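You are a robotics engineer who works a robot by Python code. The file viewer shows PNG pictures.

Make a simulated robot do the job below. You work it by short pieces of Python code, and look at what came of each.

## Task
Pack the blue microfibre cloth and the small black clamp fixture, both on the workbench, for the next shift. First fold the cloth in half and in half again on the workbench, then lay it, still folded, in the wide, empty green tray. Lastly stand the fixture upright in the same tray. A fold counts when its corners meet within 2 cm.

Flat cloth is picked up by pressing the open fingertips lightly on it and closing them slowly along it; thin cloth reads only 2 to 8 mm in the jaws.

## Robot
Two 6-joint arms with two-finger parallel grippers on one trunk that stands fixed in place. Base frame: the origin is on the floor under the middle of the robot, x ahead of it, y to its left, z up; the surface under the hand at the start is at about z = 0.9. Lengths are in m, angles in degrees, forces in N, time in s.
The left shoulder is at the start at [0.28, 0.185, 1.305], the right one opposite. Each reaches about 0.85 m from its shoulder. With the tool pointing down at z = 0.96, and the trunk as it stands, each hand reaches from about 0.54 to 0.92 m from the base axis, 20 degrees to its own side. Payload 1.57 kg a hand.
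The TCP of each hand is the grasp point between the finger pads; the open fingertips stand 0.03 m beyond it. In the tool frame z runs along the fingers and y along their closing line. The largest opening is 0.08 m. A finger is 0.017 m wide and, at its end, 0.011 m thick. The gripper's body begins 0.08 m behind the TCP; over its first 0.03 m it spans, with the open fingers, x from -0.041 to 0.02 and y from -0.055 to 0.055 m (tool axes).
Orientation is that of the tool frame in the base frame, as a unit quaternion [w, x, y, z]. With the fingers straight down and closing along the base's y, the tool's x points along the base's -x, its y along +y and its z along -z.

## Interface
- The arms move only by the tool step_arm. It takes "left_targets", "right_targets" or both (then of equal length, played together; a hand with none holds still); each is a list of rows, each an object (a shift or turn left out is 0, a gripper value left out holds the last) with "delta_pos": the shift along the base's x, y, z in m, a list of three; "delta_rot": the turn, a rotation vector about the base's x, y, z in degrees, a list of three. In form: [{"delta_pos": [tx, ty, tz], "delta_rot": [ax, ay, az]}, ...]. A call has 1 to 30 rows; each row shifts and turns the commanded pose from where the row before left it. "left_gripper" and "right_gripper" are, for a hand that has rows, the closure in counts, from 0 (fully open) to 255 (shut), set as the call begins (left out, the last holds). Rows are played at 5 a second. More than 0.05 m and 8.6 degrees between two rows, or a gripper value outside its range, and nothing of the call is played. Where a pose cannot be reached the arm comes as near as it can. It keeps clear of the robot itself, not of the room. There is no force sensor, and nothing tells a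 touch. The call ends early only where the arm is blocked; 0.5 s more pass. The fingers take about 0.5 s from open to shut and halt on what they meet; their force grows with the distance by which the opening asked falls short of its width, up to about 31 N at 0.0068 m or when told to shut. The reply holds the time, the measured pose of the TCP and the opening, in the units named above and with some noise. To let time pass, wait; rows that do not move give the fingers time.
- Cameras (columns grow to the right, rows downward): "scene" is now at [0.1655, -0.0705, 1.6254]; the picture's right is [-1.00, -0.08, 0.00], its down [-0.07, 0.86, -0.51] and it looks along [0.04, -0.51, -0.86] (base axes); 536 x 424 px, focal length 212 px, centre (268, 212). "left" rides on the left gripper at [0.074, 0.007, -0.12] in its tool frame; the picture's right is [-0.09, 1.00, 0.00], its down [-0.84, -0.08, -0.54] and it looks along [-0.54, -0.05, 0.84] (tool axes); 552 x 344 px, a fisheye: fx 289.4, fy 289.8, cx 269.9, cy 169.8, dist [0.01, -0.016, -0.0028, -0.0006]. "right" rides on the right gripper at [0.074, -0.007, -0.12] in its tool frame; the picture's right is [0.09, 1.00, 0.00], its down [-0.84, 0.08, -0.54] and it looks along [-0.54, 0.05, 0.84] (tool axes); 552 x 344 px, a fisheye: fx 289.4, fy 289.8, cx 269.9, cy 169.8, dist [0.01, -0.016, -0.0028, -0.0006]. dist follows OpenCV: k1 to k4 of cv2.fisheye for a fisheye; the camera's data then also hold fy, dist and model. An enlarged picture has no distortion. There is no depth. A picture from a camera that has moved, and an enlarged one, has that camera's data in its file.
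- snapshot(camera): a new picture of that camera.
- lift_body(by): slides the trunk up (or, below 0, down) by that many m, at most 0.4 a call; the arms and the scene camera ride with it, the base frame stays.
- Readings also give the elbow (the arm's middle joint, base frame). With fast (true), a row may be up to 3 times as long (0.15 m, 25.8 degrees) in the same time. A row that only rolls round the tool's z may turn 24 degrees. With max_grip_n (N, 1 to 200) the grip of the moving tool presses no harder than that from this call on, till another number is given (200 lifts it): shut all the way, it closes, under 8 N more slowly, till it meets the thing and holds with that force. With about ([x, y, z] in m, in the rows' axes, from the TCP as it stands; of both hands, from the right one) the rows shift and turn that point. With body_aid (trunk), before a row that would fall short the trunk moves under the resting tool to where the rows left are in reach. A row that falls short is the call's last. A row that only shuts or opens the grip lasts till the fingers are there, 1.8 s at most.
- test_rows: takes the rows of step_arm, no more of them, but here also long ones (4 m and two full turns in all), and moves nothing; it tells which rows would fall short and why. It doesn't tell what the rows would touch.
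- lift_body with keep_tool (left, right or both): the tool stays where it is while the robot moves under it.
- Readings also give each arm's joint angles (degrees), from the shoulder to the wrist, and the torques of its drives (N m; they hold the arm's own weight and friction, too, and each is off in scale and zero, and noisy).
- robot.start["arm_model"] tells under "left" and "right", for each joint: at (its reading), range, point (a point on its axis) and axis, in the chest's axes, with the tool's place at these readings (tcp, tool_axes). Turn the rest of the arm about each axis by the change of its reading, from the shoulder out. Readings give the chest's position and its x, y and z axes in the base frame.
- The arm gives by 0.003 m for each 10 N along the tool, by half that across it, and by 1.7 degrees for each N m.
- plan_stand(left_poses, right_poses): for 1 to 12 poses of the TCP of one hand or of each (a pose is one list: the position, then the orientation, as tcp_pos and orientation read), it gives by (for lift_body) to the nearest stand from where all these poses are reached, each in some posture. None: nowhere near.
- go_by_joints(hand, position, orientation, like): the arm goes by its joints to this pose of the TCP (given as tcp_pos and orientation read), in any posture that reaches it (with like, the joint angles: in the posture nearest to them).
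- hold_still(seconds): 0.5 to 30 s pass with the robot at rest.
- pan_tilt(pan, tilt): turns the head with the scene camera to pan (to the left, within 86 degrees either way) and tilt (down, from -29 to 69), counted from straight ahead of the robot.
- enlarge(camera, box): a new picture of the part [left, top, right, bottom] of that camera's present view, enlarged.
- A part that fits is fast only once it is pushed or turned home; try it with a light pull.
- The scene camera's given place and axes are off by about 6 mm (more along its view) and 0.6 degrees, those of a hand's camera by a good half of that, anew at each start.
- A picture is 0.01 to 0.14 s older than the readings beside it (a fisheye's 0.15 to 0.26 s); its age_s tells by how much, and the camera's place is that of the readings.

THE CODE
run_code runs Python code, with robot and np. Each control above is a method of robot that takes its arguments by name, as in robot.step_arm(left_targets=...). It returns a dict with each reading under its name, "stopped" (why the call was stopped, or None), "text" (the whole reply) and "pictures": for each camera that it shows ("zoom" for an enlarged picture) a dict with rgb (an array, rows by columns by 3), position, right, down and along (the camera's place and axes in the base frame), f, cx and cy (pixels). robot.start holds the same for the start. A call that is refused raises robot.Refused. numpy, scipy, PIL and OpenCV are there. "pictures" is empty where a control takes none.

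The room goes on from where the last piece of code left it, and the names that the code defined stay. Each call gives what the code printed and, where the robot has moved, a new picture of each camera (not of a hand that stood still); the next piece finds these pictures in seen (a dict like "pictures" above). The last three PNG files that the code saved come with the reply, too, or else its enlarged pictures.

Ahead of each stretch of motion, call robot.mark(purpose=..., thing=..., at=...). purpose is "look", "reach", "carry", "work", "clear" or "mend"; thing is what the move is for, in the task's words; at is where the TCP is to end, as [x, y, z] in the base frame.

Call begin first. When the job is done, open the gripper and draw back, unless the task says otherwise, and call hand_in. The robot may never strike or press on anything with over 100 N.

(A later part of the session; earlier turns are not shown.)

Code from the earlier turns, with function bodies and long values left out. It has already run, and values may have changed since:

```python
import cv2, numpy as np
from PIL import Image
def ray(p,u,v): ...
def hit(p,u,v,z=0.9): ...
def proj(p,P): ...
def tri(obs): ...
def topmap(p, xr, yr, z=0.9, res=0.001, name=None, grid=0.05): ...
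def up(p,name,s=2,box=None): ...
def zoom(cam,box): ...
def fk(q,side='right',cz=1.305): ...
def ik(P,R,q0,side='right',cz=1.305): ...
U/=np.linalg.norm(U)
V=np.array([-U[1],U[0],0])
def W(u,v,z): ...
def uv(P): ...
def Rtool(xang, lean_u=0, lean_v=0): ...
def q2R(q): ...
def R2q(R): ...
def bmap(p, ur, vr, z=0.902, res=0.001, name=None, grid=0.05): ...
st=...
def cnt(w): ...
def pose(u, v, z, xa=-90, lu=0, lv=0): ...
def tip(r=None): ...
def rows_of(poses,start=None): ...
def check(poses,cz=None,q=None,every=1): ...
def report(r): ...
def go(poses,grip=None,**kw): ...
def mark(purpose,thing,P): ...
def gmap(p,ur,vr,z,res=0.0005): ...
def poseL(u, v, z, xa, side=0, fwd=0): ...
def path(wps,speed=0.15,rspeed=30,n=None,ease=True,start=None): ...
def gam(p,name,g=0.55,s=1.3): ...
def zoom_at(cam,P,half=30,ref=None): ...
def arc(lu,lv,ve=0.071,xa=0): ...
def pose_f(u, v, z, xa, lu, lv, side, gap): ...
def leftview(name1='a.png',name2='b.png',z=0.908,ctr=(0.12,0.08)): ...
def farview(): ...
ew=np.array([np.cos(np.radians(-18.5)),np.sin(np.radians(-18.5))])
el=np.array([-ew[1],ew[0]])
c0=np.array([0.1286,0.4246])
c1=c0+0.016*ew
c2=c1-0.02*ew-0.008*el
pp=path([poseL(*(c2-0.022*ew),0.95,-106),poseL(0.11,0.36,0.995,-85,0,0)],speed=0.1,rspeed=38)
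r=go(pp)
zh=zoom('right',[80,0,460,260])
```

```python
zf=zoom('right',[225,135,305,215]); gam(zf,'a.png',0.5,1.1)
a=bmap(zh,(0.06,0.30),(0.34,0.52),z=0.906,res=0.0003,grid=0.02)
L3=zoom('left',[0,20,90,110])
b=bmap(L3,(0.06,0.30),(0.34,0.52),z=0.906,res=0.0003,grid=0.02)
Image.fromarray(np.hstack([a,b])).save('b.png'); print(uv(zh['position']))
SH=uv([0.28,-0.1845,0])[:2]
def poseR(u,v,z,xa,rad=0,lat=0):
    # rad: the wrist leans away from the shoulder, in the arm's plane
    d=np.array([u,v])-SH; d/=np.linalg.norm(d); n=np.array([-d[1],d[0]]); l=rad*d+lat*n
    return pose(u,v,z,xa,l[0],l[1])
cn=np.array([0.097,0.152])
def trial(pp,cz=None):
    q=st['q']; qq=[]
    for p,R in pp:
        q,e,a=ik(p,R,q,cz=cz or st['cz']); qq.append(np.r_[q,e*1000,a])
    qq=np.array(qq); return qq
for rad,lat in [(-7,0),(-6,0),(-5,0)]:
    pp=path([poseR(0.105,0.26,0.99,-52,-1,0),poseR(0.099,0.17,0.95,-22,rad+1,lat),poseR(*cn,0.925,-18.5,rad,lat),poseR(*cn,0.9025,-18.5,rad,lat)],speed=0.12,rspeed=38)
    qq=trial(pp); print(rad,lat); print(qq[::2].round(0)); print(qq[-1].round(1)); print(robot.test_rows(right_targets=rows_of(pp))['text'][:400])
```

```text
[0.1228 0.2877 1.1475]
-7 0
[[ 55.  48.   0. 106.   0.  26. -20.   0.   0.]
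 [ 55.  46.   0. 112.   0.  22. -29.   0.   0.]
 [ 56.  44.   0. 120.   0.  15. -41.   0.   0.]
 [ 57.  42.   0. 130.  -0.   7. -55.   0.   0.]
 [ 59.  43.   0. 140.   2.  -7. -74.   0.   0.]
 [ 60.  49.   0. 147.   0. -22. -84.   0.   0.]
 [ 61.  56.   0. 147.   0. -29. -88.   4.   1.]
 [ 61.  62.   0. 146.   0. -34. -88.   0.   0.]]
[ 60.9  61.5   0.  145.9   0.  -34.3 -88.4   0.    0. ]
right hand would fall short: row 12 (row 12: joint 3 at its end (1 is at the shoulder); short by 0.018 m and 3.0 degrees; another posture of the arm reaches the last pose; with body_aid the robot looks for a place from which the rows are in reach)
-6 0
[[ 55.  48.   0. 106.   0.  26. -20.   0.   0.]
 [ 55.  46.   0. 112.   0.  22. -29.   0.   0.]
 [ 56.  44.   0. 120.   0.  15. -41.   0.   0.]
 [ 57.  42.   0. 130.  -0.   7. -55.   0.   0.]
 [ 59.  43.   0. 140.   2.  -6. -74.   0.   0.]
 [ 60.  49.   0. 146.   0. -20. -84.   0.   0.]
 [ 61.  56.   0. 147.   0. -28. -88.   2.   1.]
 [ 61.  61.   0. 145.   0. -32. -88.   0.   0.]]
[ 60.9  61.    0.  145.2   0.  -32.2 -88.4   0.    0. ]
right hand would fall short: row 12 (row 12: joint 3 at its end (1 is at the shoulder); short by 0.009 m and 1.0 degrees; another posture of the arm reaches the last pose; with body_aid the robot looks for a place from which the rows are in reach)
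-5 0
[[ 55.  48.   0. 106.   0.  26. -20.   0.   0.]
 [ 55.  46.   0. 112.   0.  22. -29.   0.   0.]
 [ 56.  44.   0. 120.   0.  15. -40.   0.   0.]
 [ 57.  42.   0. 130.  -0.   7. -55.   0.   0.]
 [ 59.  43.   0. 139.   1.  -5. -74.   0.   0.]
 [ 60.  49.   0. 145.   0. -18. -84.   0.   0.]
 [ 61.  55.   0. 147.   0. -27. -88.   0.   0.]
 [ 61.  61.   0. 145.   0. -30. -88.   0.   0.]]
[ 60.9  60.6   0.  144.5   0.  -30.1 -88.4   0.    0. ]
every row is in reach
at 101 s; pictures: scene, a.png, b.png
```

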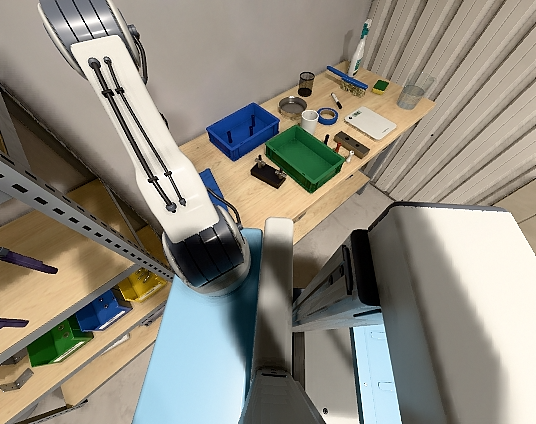

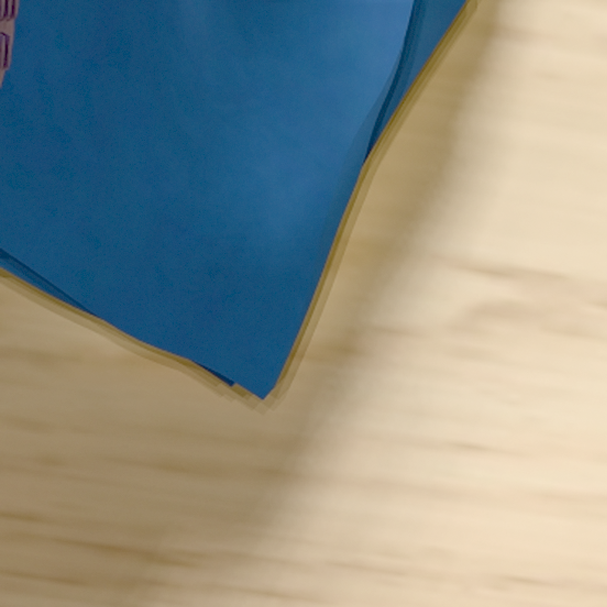

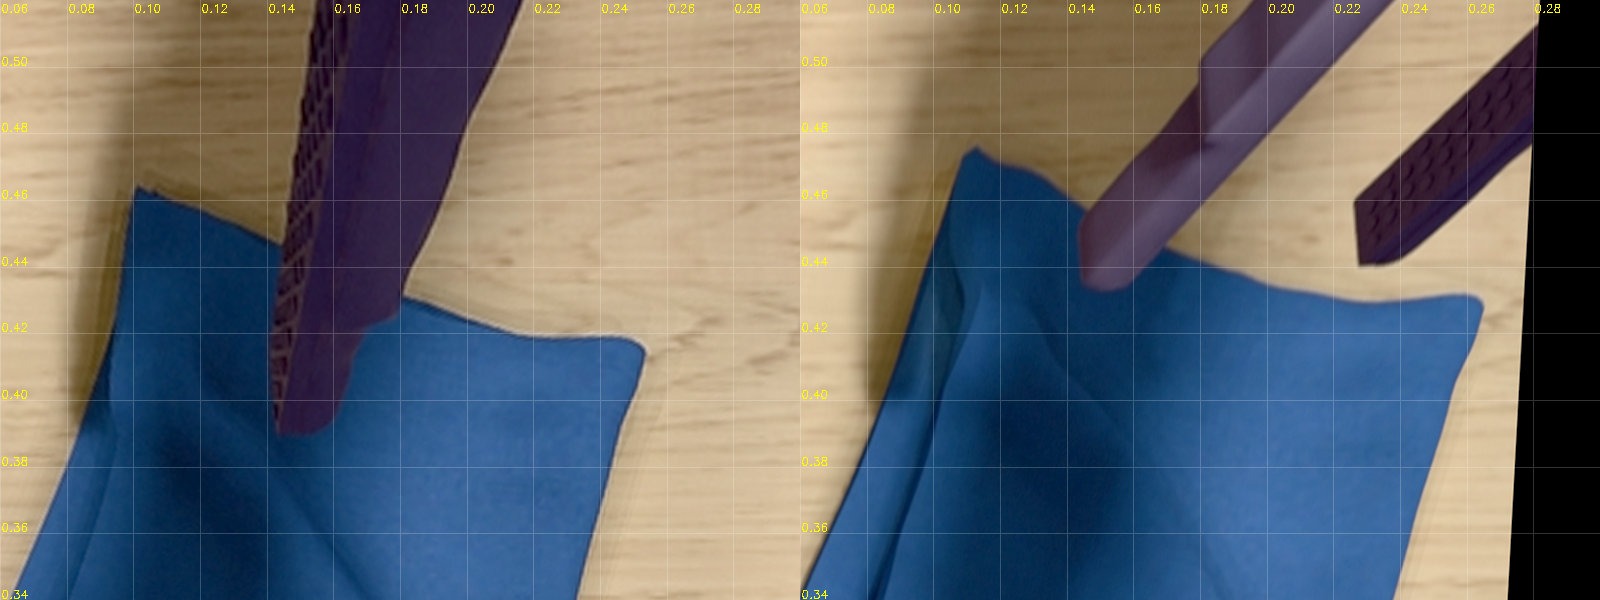

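```python
e=np.array([np.cos(np.radians(73)),np.sin(np.radians(73))]); ep=np.array([e[1],-e[0]])
cn=np.array([0.0865,0.131])+0.024*e
print(cn)
pp=path([poseR(0.104,0.26,0.985,-52,-1,0),poseR(0.096,0.175,0.95,-22,-2,0),poseR(*cn,0.926,-17,-3,0)],speed=0.12,rspeed=38)
qq=trial(pp); print(qq[::2].round(0)); t=robot.test_rows(right_targets=rows_of(pp))['text']; print(t[:400])
if 'every row' in t:
    r=go(pp,grip=cnt(0.056))
    zh=zoom('right',[170,0,400,220]); gam(zh,'a.png',0.5,1.3)
    bmap(zh,(-0.01,0.19),(0.08,0.22),z=0.905,res=0.00025,grid=0.01,name='b.png'); print(uv(zh['position']))
```

```text
[0.0935 0.154 ]
[[ 55.  48.   0. 106.   0.  26. -20.   0.   0.]
 [ 55.  46.   0. 113.   0.  21. -29.   0.   0.]
 [ 56.  44.   0. 122.   0.  14. -43.   0.   0.]
 [ 57.  43.   0. 131.   0.   4. -59.   0.   0.]
 [ 59.  45.   0. 139.   0.  -6. -76.   0.   0.]
 [ 59.  49.   0. 144.   0. -15. -85.   0.   0.]
 [ 60.  55.   0. 145.   0. -23. -89.   0.   0.]]
every row is in reach
t 104.0 stop None tip [0.0942 0.1551 0.9297] err [ 0.0004 -0.0013  0.0037] rot 0.16 open 0.0555 q [60.0, 53.8, 0.0, 145.7, 0.1, -22.4, -89.2] tq [0.08, -10.31, -0.46, 1.81, 0.16, -0.2, -0.1] cz 1.305
[0.1642 0.1326 1.0793]
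at 104 s; pictures: scene, right, a.png, b.png
```

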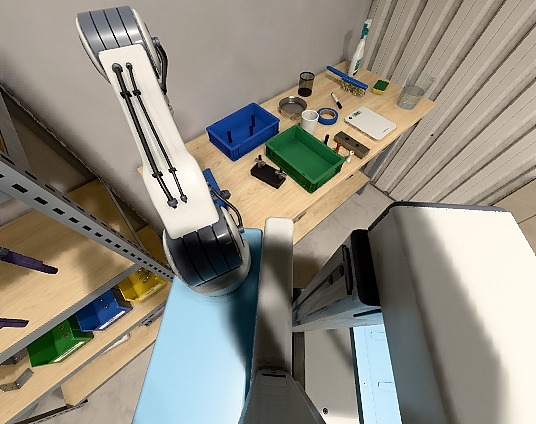

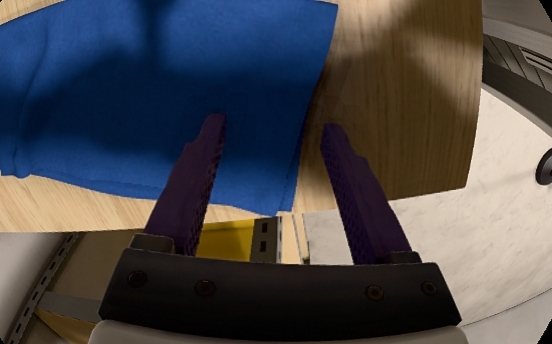

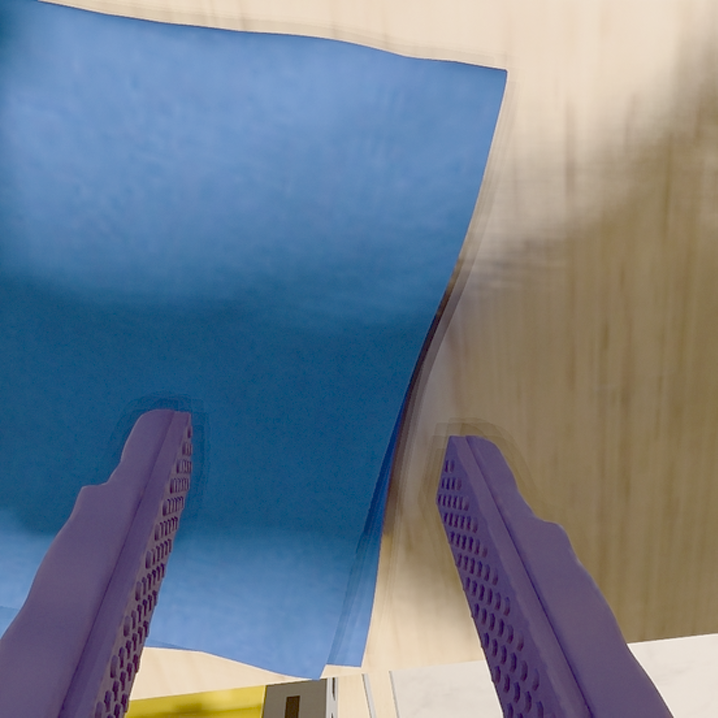

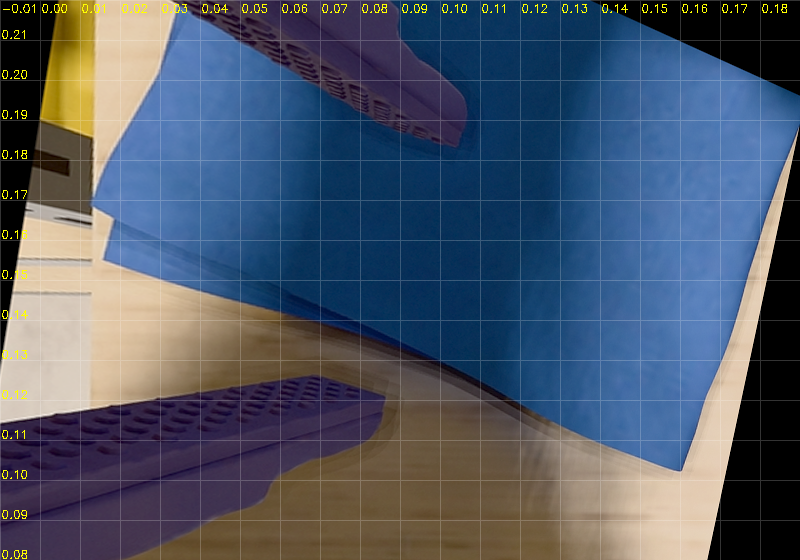

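```python
cn=np.array([0.0869,0.160])
pp=path([poseR(*cn,0.912,-17,-5,0),poseR(*cn,0.9045,-17,-5.8,0)],speed=0.05)+[poseR(*cn,0.9018,-17,-6,0)]
p2=[poseR(*(cn+0.006*e),0.9012,-17,-7,0),poseR(*(cn+0.012*e),0.9008,-17,-8,0)]
qq=trial(pp+p2); print(qq.round(0)); t=robot.test_rows(right_targets=rows_of(pp+p2))['text']; print(t[:400])
if 'every row' in t:
    r=go(pp)
    zh=zoom('right',[190,70,360,180]); gam(zh,'a.png',0.5,1.2)
```

```text
[[ 59.  56.   0. 145.  -0. -25. -88.   0.   0.]
 [ 58.  58.   0. 145.   0. -28. -87.   0.   0.]
 [ 58.  60.   0. 144.   0. -30. -87.   0.   0.]
 [ 58.  61.   0. 144.   0. -31. -87.   0.   0.]
 [ 58.  61.   0. 144.   0. -32. -87.   0.   0.]
 [ 58.  61.   0. 144.   0. -33. -87.   0.   0.]]
every row is in reach
t 105.3 stop None tip [0.0855 0.1605 0.9043] err [0.0013 0.0005 0.0025] rot 0.26 open 0.0555 q [58.2, 60.2, 0.0, 144.6, -0.3, -30.7, -87.0] tq [0.04, -9.5, -0.63, 2.53, 0.06, -0.09, -0.08] cz 1.305
at 105 s; pictures: scene, right, a.png
```

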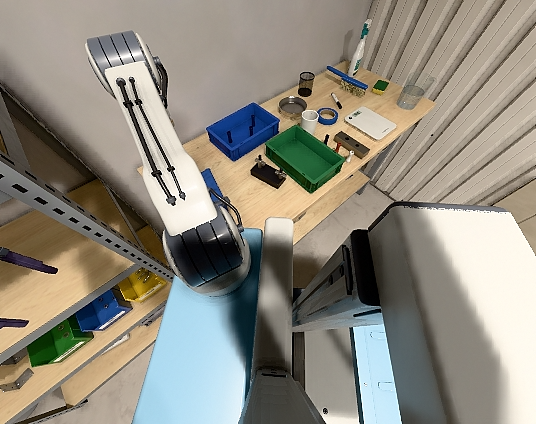

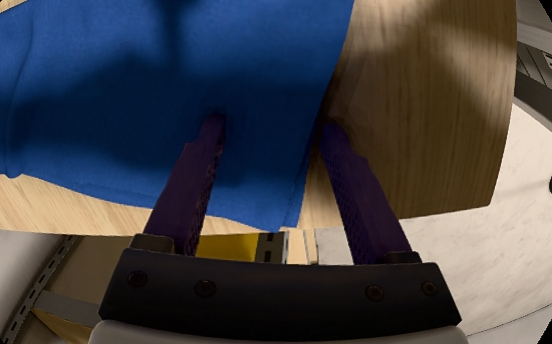

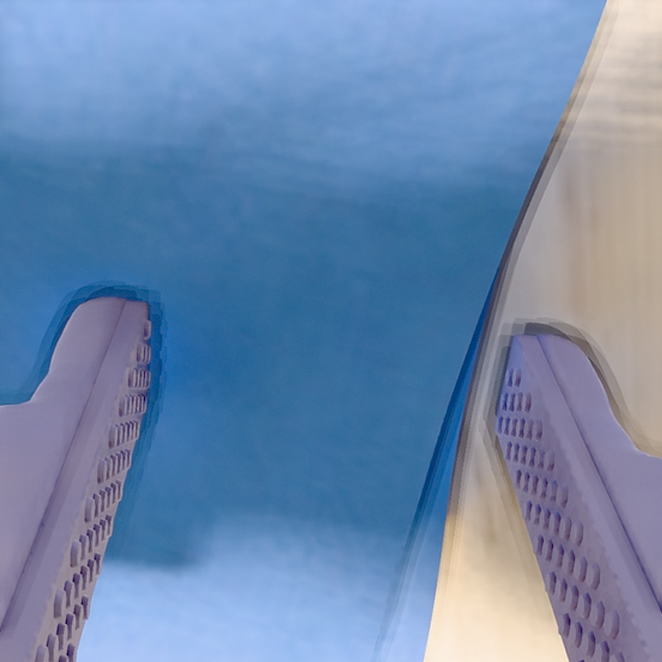

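```python
mark('work','blue microfibre cloth: pinch both layers for the second fold',poseR(*(cn+0.021*e),0.903,-17,-9,0)[0])
r=go(p2,grip=cnt(0.031),max_grip_n=25)
zh=zoom('right',[170,0,400,240]); gam(zh,'a.png',0.5,1.2)
r=go([poseR(*(cn+d*e),z,-17,a,0) for d,z,a in ((0.017,0.9008,-8.5),(0.021,0.9012,-9),(0.021,0.9015,-9),(0.021,0.9015,-9))],grip=255,max_grip_n=25)
L=farview()
```

```text
t 106.2 stop None tip [0.0911 0.1708 0.904 ] err [-0.001  -0.0002  0.0032] rot 0.19 open 0.0313 q [58.3, 60.3, 0.0, 143.9, -0.2, -32.1, -87.1] tq [0.45, -10.09, -0.48, 0.78, 0.07, -0.38, -0.04] cz 1.305
t 107.5 stop None tip [0.0933 0.1813 0.9053] err [ 0.0006 -0.0011  0.0038] rot 0.25 open 0.0094 q [58.4, 59.7, 0.0, 143.2, -0.2, -31.7, -87.2] tq [0.72, -8.88, -0.58, 1.47, -0.03, 0.19, -0.12] cz 1.3051
at 108 s; pictures: scene, right, a.png, b.png, c.png
```

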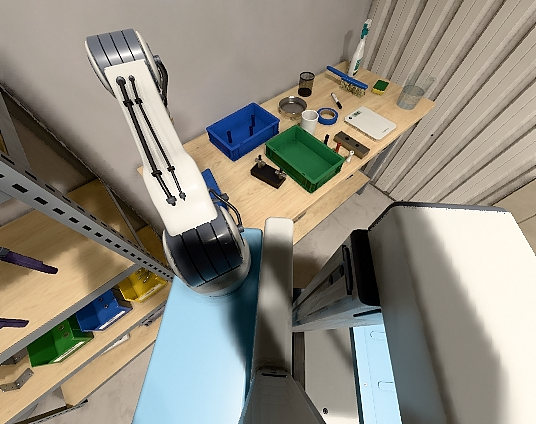

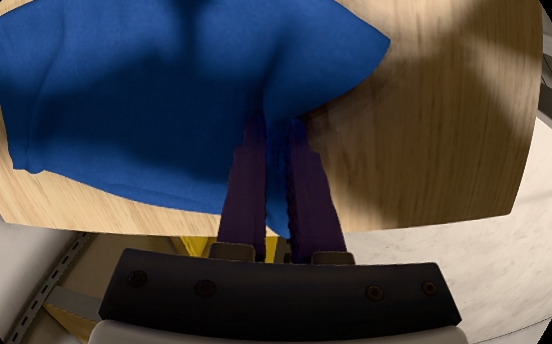

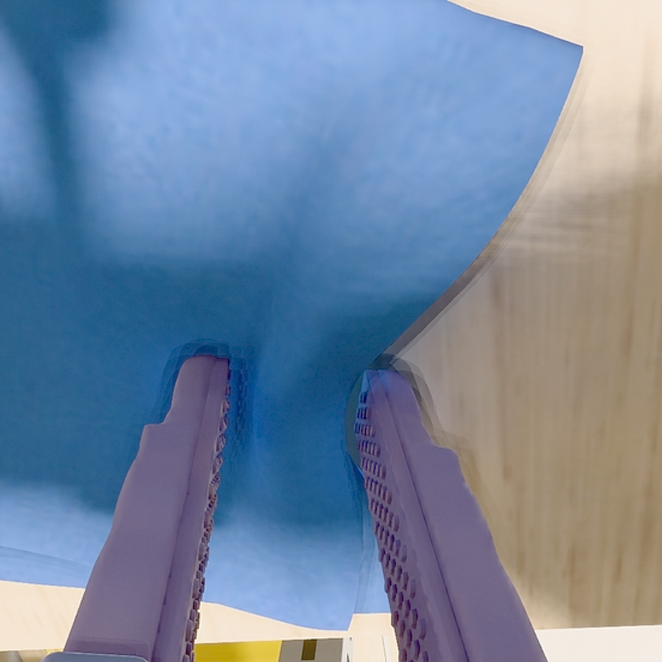

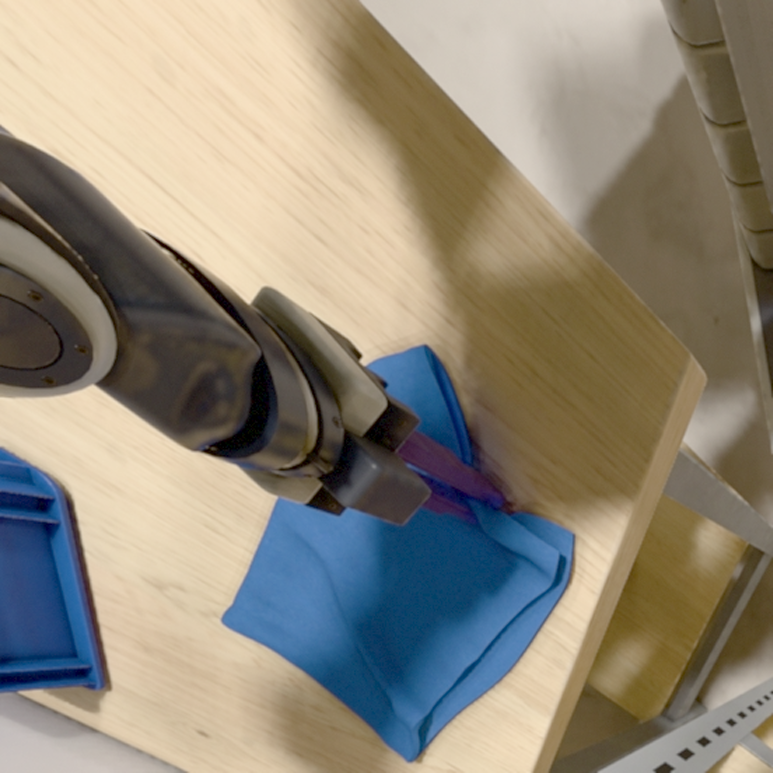

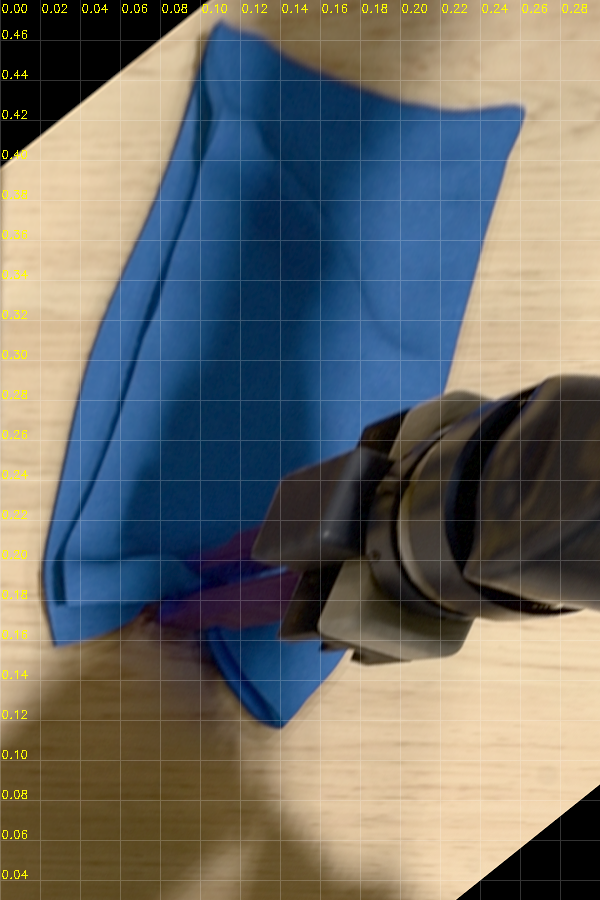

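```python
cs=cn+0.021*e; ce=np.array([0.150,0.3755])
mark('work','blue microfibre cloth: second fold',poseR(*ce,0.93,-17,15,0)[0])
def al(f): return cs+f*(ce-cs)
pp=path([poseR(*al(0.05),0.93,-17,-5,0),poseR(*al(0.22),0.973,-17,0,0),poseR(*al(0.52),0.993,-17,6,0),poseR(*al(0.80),0.975,-17,11,0)],speed=0.08)
qq=trial(pp); print(qq[::3].round(0)); t=robot.test_rows(right_targets=rows_of(pp))['text']; print(t[:400])
if 'every row' in t:
    r=go(pp)
    zh=zoom('right',[60,0,420,270]); gam(zh,'a.png',0.5,1.3)
    L=farview()
```

```text
[[ 58.  58.   0. 142.   0. -29. -87.   0.   0.]
 [ 58.  51.   0. 140.   0. -15. -87.   0.   0.]
 [ 59.  44.   0. 133.   0.   4. -88.   0.   0.]
 [ 59.  45.   0. 118.   0.  23. -88.   0.   0.]
 [ 59.  51.   0. 104.   0.  35. -88.   0.   0.]
 [ 59.  56.   0.  93.   0.  42. -88.   0.   0.]]
every row is in reach
t 111.5 stop None tip [0.1379 0.3373 0.9769] err [ 0.001 -0.     0.002] rot 0.26 open 0.0089 q [59.0, 55.8, 0.0, 93.6, 0.1, 41.4, -88.1] tq [-0.36, -14.45, -0.38, -3.25, 0.07, 0.2, -0.02] cz 1.305
at 112 s; pictures: scene, right, a.png, b.png, c.png
```

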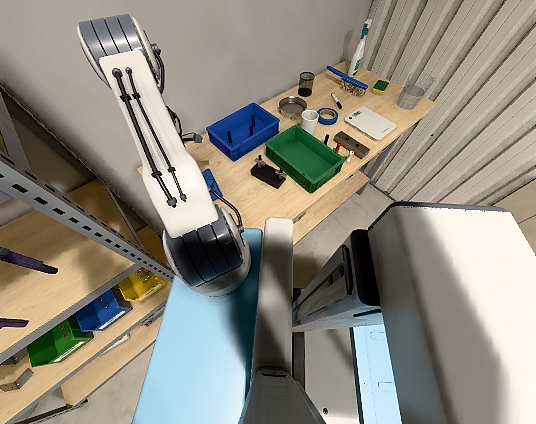

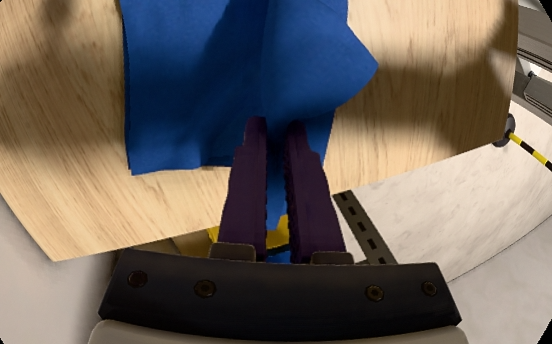

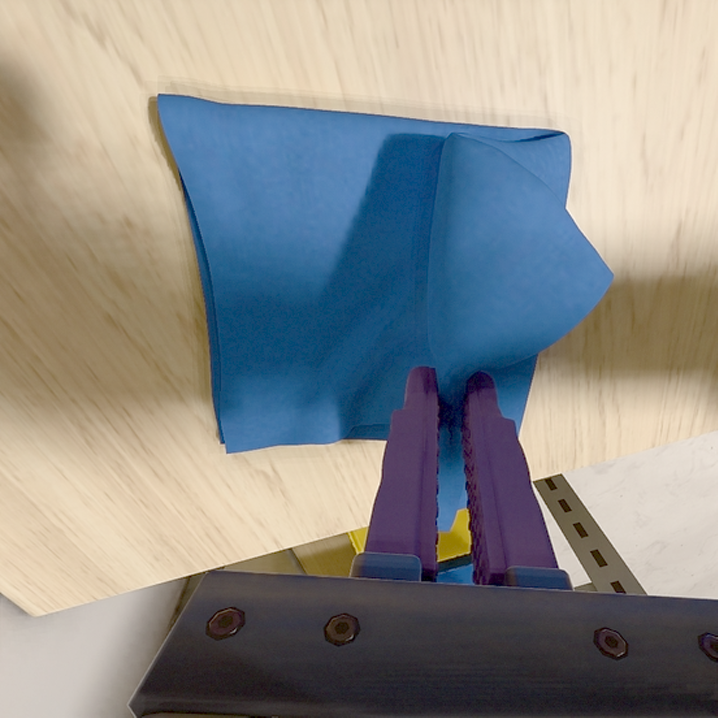

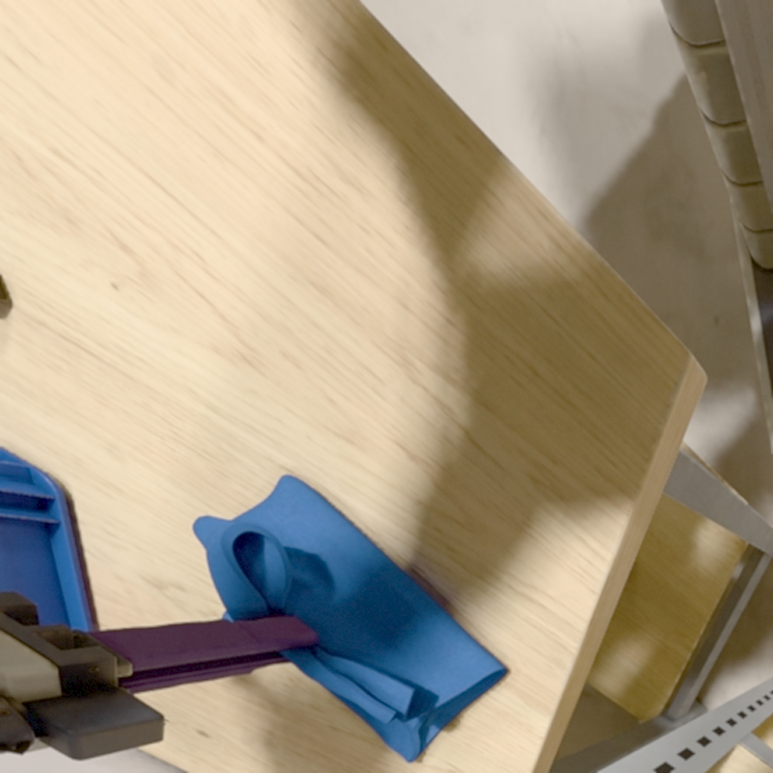

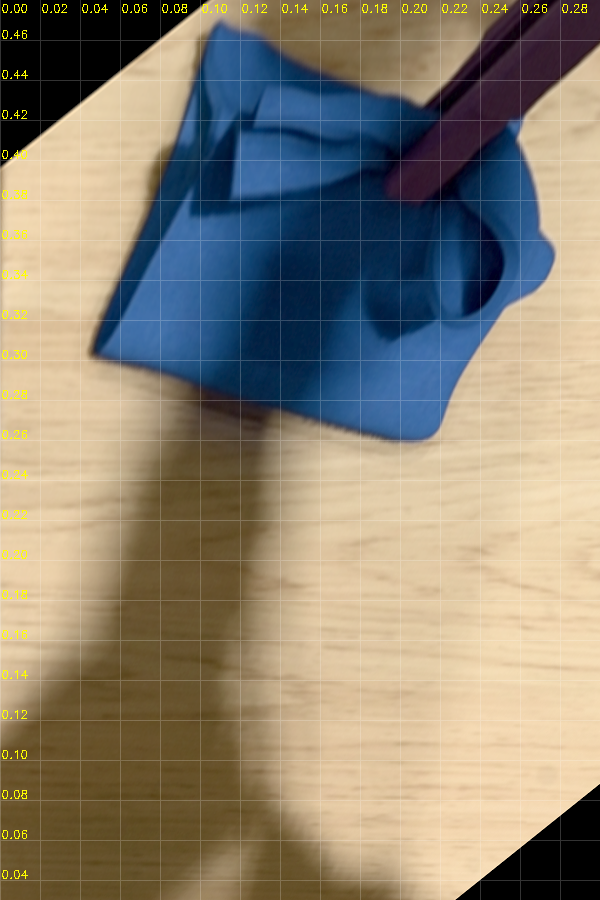

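```python
print('C',uv(hit(zh,227/1.3,453/1.3,0.916)),'B',uv(hit(zh,220/1.3,444/1.3,0.909)),'M2',uv(hit(zh,158/1.3,94/1.3,0.91)))
pp=path([poseR(*al(0.92),0.953,-17,13.5,0),poseR(*al(0.975),0.932,-17,15,0)],speed=0.06)
r=go(pp)
zh=zoom('right',[60,0,420,270]); gam(zh,'a.png',0.5,1.3)
def farview2(z=0.914):
    L=zoom('left',[0,0,110,110]); gam(L,'b.png',0.55,1.5)
    bmap(L,(0.02,0.29),(0.23,0.50),z=z,res=0.00033,name='c.png',grid=0.02); return L
L=farview2()
```

```text
C [0.1073 0.4543 0.916 ] B [0.1102 0.4585 0.909 ] M2 [0.2537 0.4079 0.91  ]
t 113.7 stop None tip [0.1488 0.3704 0.9345] err [-0.0003 -0.0001  0.0024] rot 0.25 open 0.0089 q [59.1, 68.9, 0.0, 73.6, -0.1, 52.5, -88.1] tq [0.09, -16.11, -0.44, -3.56, 0.04, 0.29, -0.03] cz 1.305
at 114 s; pictures: scene, right, a.png, b.png, c.png
```

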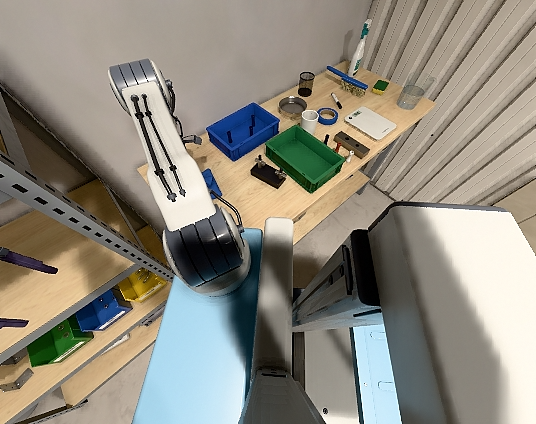

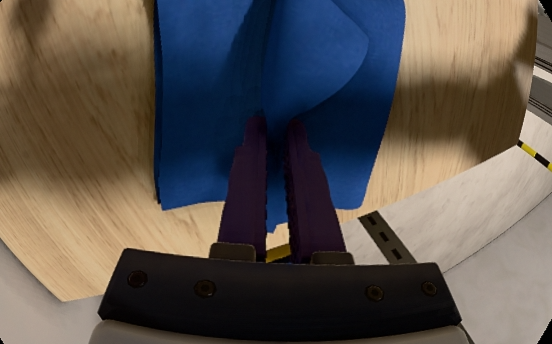

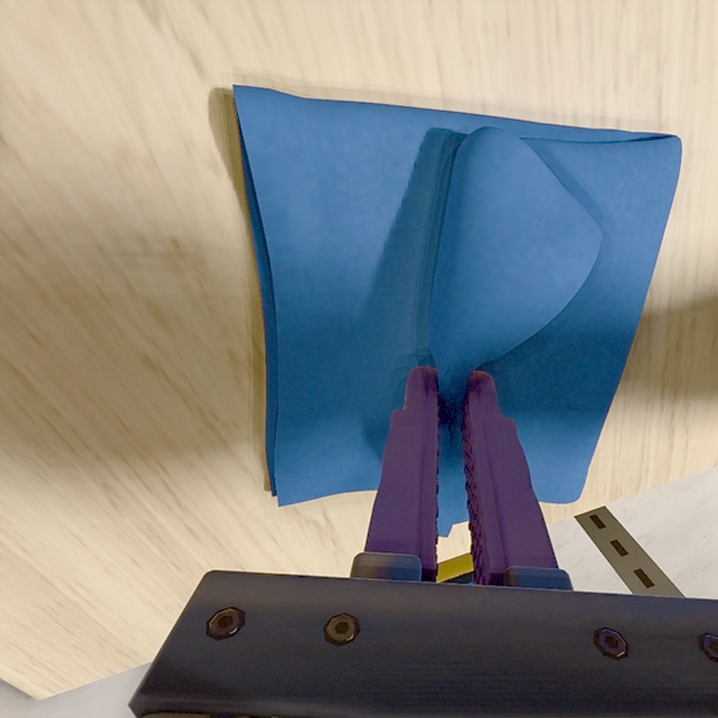

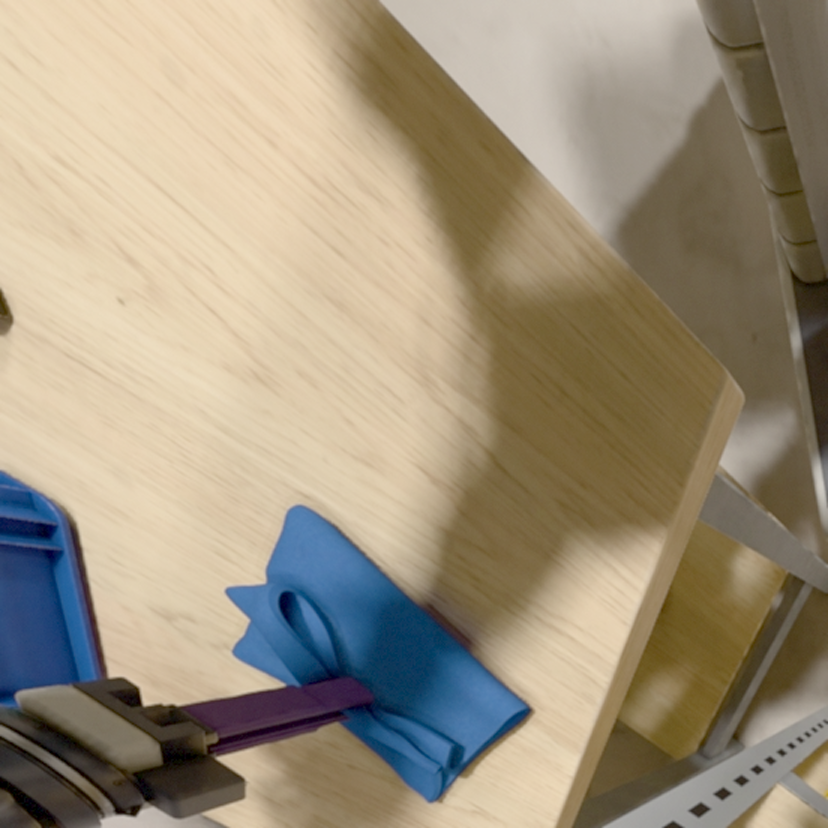

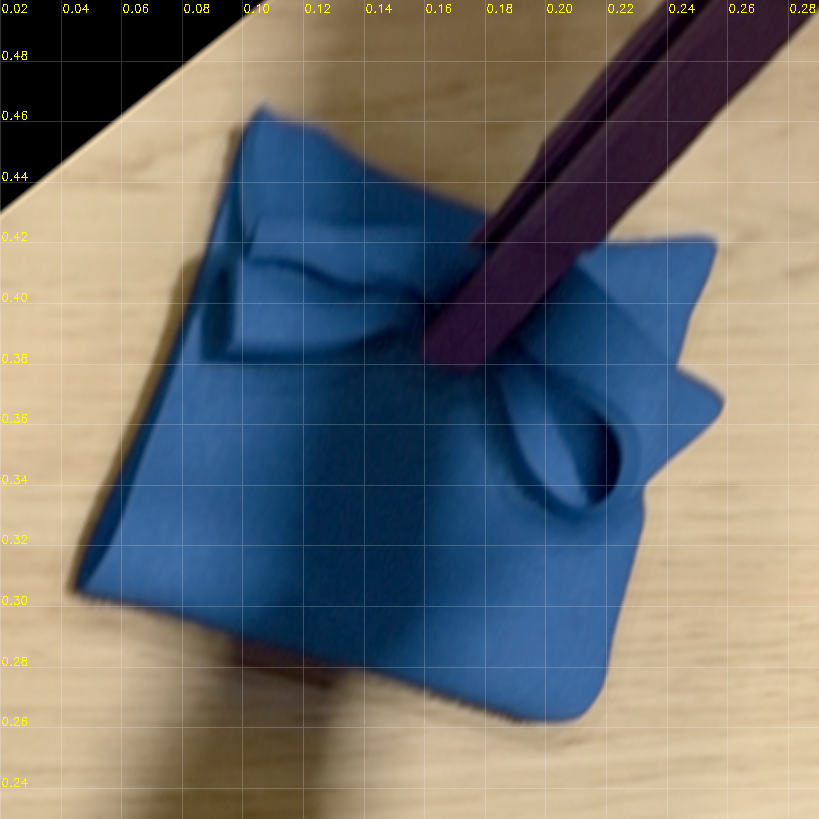

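```python
cf=al(0.975)+0.011*e
r=go([poseR(*(cf-0.005*e),0.930,-17,15,0),poseR(*cf,0.929,-17,15,0)])
L=farview2()
```

```text
t 114.6 stop None tip [0.1518 0.3802 0.9309] err [-0.0006  0.0006  0.0018] rot 0.25 open 0.0089 q [59.2, 70.9, 0.0, 69.4, -0.1, 54.8, -88.1] tq [0.29, -16.45, -0.49, -3.69, 0.03, 0.38, -0.05] cz 1.305
at 115 s; pictures: scene, right, b.png, c.png
```

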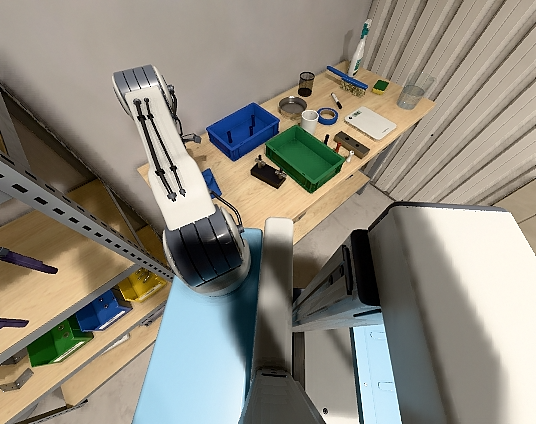

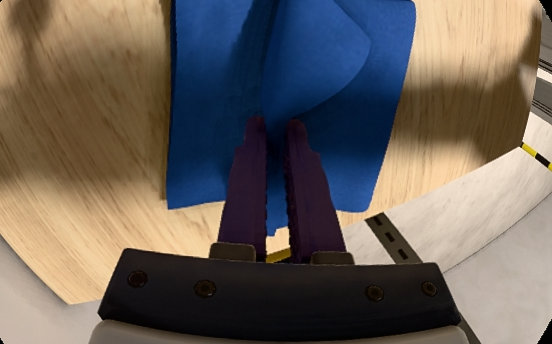

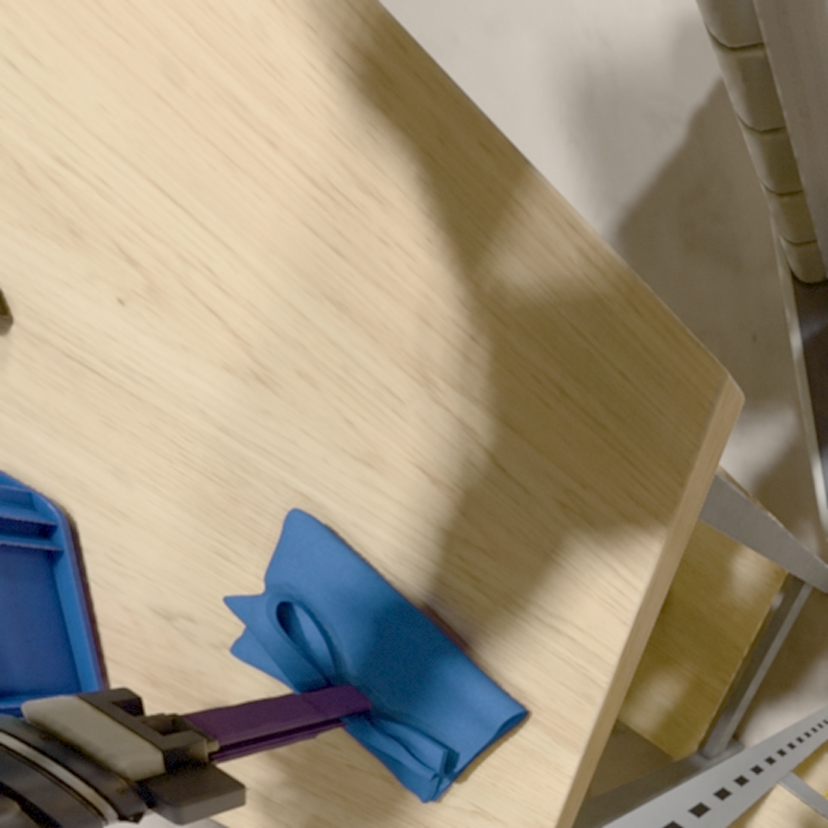

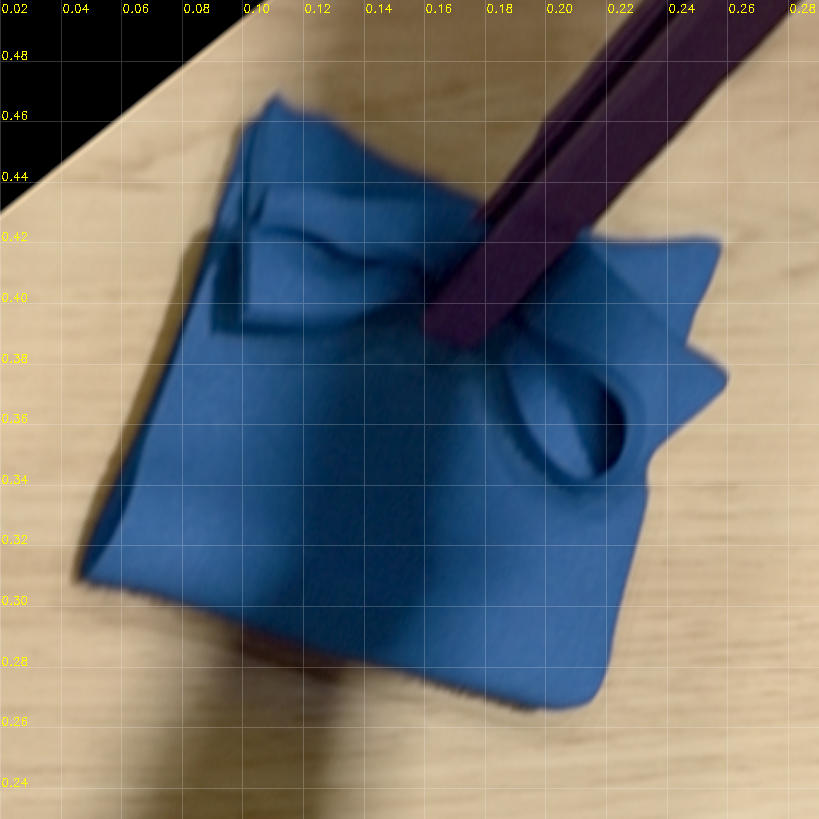

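```python
def poseRf(u,v,z,xa,rad,lat,side,gap):
    P,R=poseR(u,v,z,xa,rad,lat); return P-side*gap/2*R[:,1],R
R=st['R']; ev=e[0]*U+e[1]*V
sd=-1 if R[:,1]@ev>0 else 1   # trailing finger
tt=cf-0.0045*e
pp=[poseRf(*(tt+d*e),z,-17,a,0,sd,g) for d,z,a,g in ((0,0.931,12,0.025),(0.001,0.931,8,0.045),(0.002,0.931,4,0.062),(0.004,0.931,2,0.066))]
check(pp)
r=go(pp,grip=cnt(0.066))
zh=zoom('right',[60,0,440,270]); gam(zh,'a.png',0.5,1.3)
L=farview2()
```

```text
0 tip [0.154 0.389 0.928] q [ 59.  70.   0.  71.  -0.  51. -88.] err 0.0 0.0 elb [0.11 0.24 1.38]
1 tip [0.157 0.399 0.928] q [ 59.  69.   0.  74.  -0.  45. -88.] err 0.0 0.0 elb [0.11 0.24 1.39]
2 tip [0.16  0.408 0.929] q [ 59.  67.   0.  77.  -0.  40. -88.] err 0.0 0.0 elb [0.11 0.23 1.4 ]
3 tip [0.161 0.412 0.93 ] q [ 59.  67.   0.  79.  -0.  37. -88.] err 0.0 0.0 elb [0.11 0.23 1.4 ]
t 116.0 stop None tip [0.1622 0.4129 0.9323] err [-0.     -0.0012  0.0025] rot 0.3 open 0.0659 q [59.2, 66.4, 0.0, 78.5, -0.3, 37.4, -88.0] tq [-0.31, -16.93, -0.45, -3.15, -0.04, -0.12, -0.02] cz 1.305
at 116 s; pictures: scene, right, a.png, b.png, c.png
```

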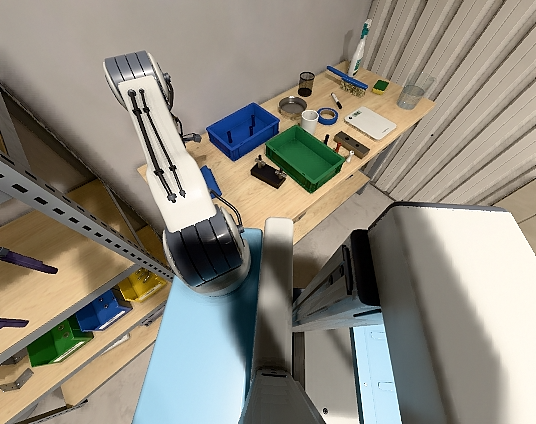

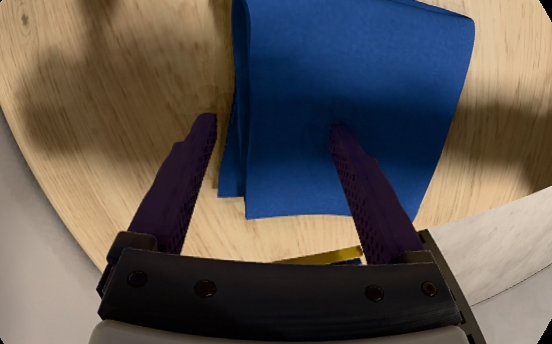

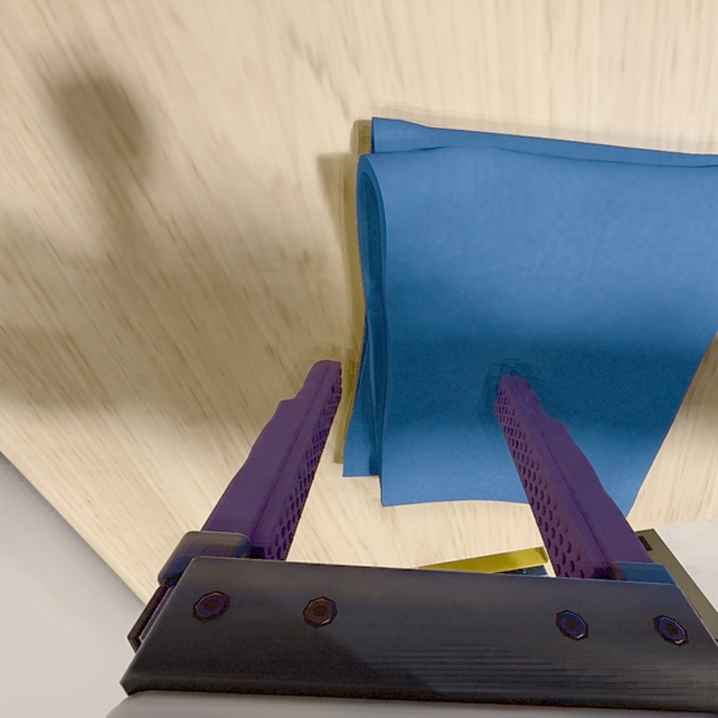

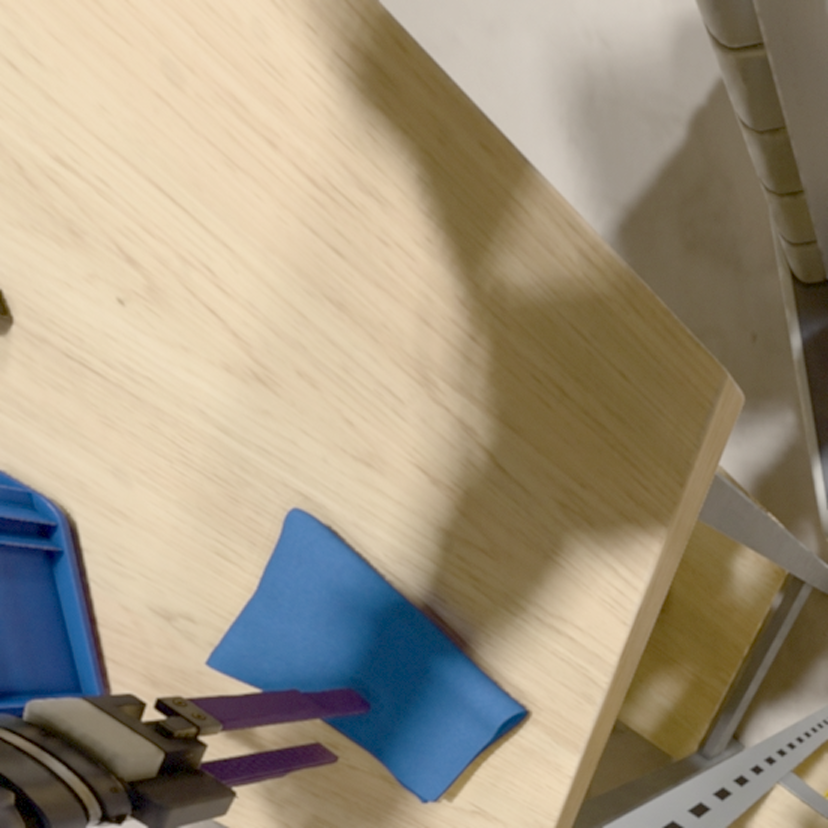

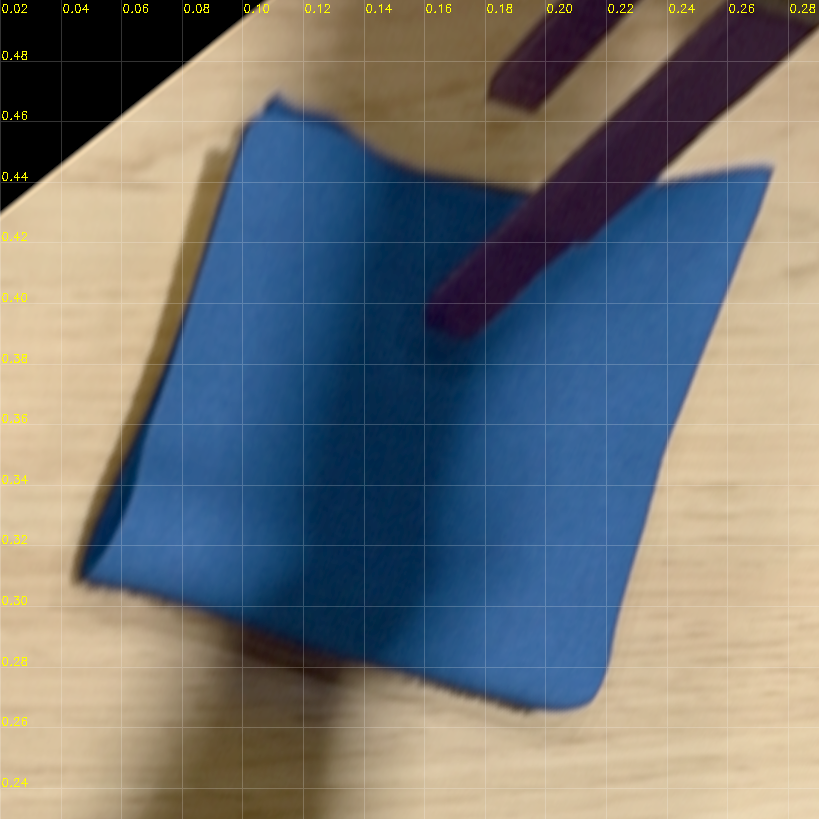

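```python
zc=zoom('right',[195,160,285,250]); gam(zc,'a.png',0.45,1.5)
zc2=zoom('right',[190,0,300,110]); gam(zc2,'c.png',0.45,1.2)
Lc=zoom('left',[25,25,75,75]); print(proj(Lc,W(0.105,0.46,0.915)))
gam(Lc,'b.png',0.5,1.3)
print(uv(zc['position']))
```

```text
[[187.0806 612.1532]]
[0.2356 0.404  1.0821]
at 116 s; pictures: a.png, c.png, b.png
```

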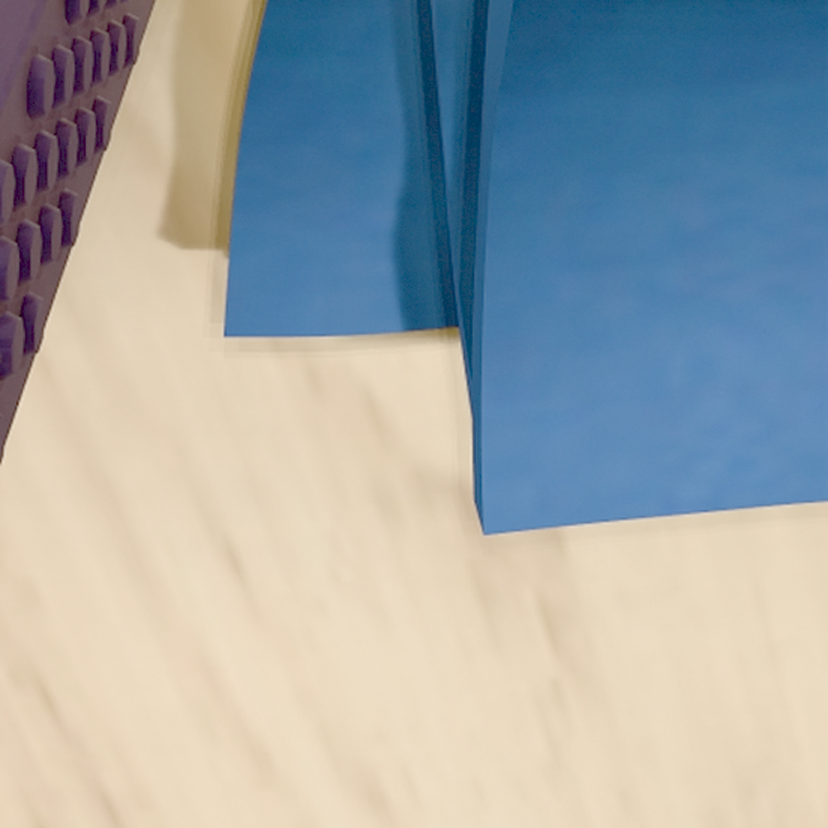

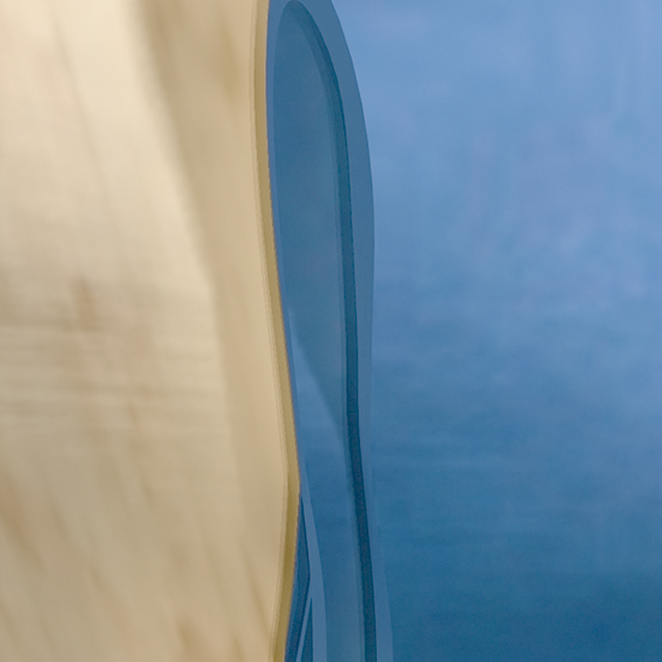

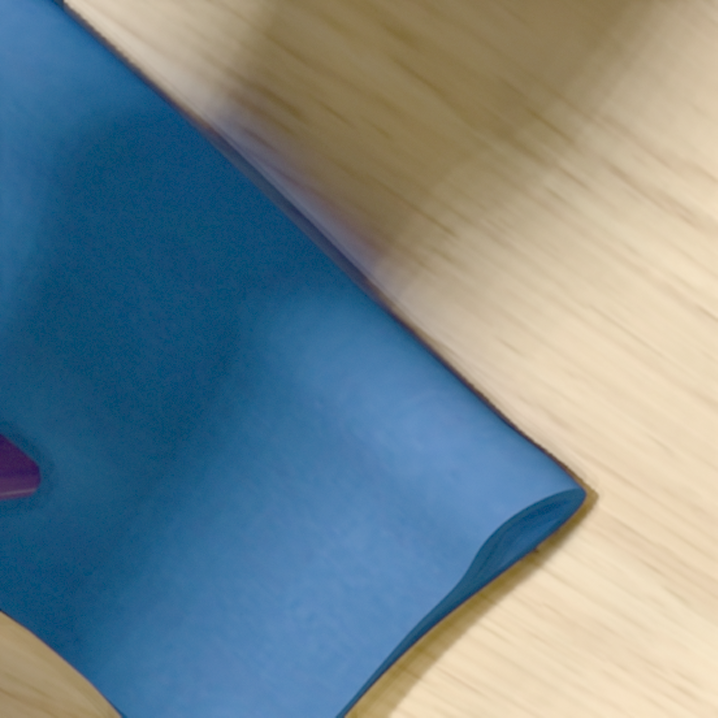

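```python
Lc=zoom('left',[0,50,60,110]); print(proj(Lc,W(0.105,0.46,0.915)))
gam(Lc,'b.png',0.5,1.5)
for nm,px in (('A',(484,533)),('C',(225,336)),('D',(470,405))):
    print(nm,[uv(hit(zc,px[0]/1.5,px[1]/1.5,z)).round(4) for z in (0.912,0.918,0.924,0.93)])
```

```text
[[331.7008 424.7346]]
A [array([0.0848, 0.4474, 0.912 ]), array([0.0901, 0.4459, 0.918 ]), array([0.0955, 0.4444, 0.924 ]), array([0.1008, 0.4428, 0.93  ])]
C [array([0.1115, 0.4631, 0.912 ]), array([0.1159, 0.461 , 0.918 ]), array([0.1202, 0.4589, 0.924 ]), array([0.1246, 0.4569, 0.93  ])]
D [array([0.0994, 0.445 , 0.912 ]), array([0.1042, 0.4435, 0.918 ]), array([0.109 , 0.4421, 0.924 ]), array([0.1138, 0.4407, 0.93  ])]
at 116 s; pictures: b.png
```

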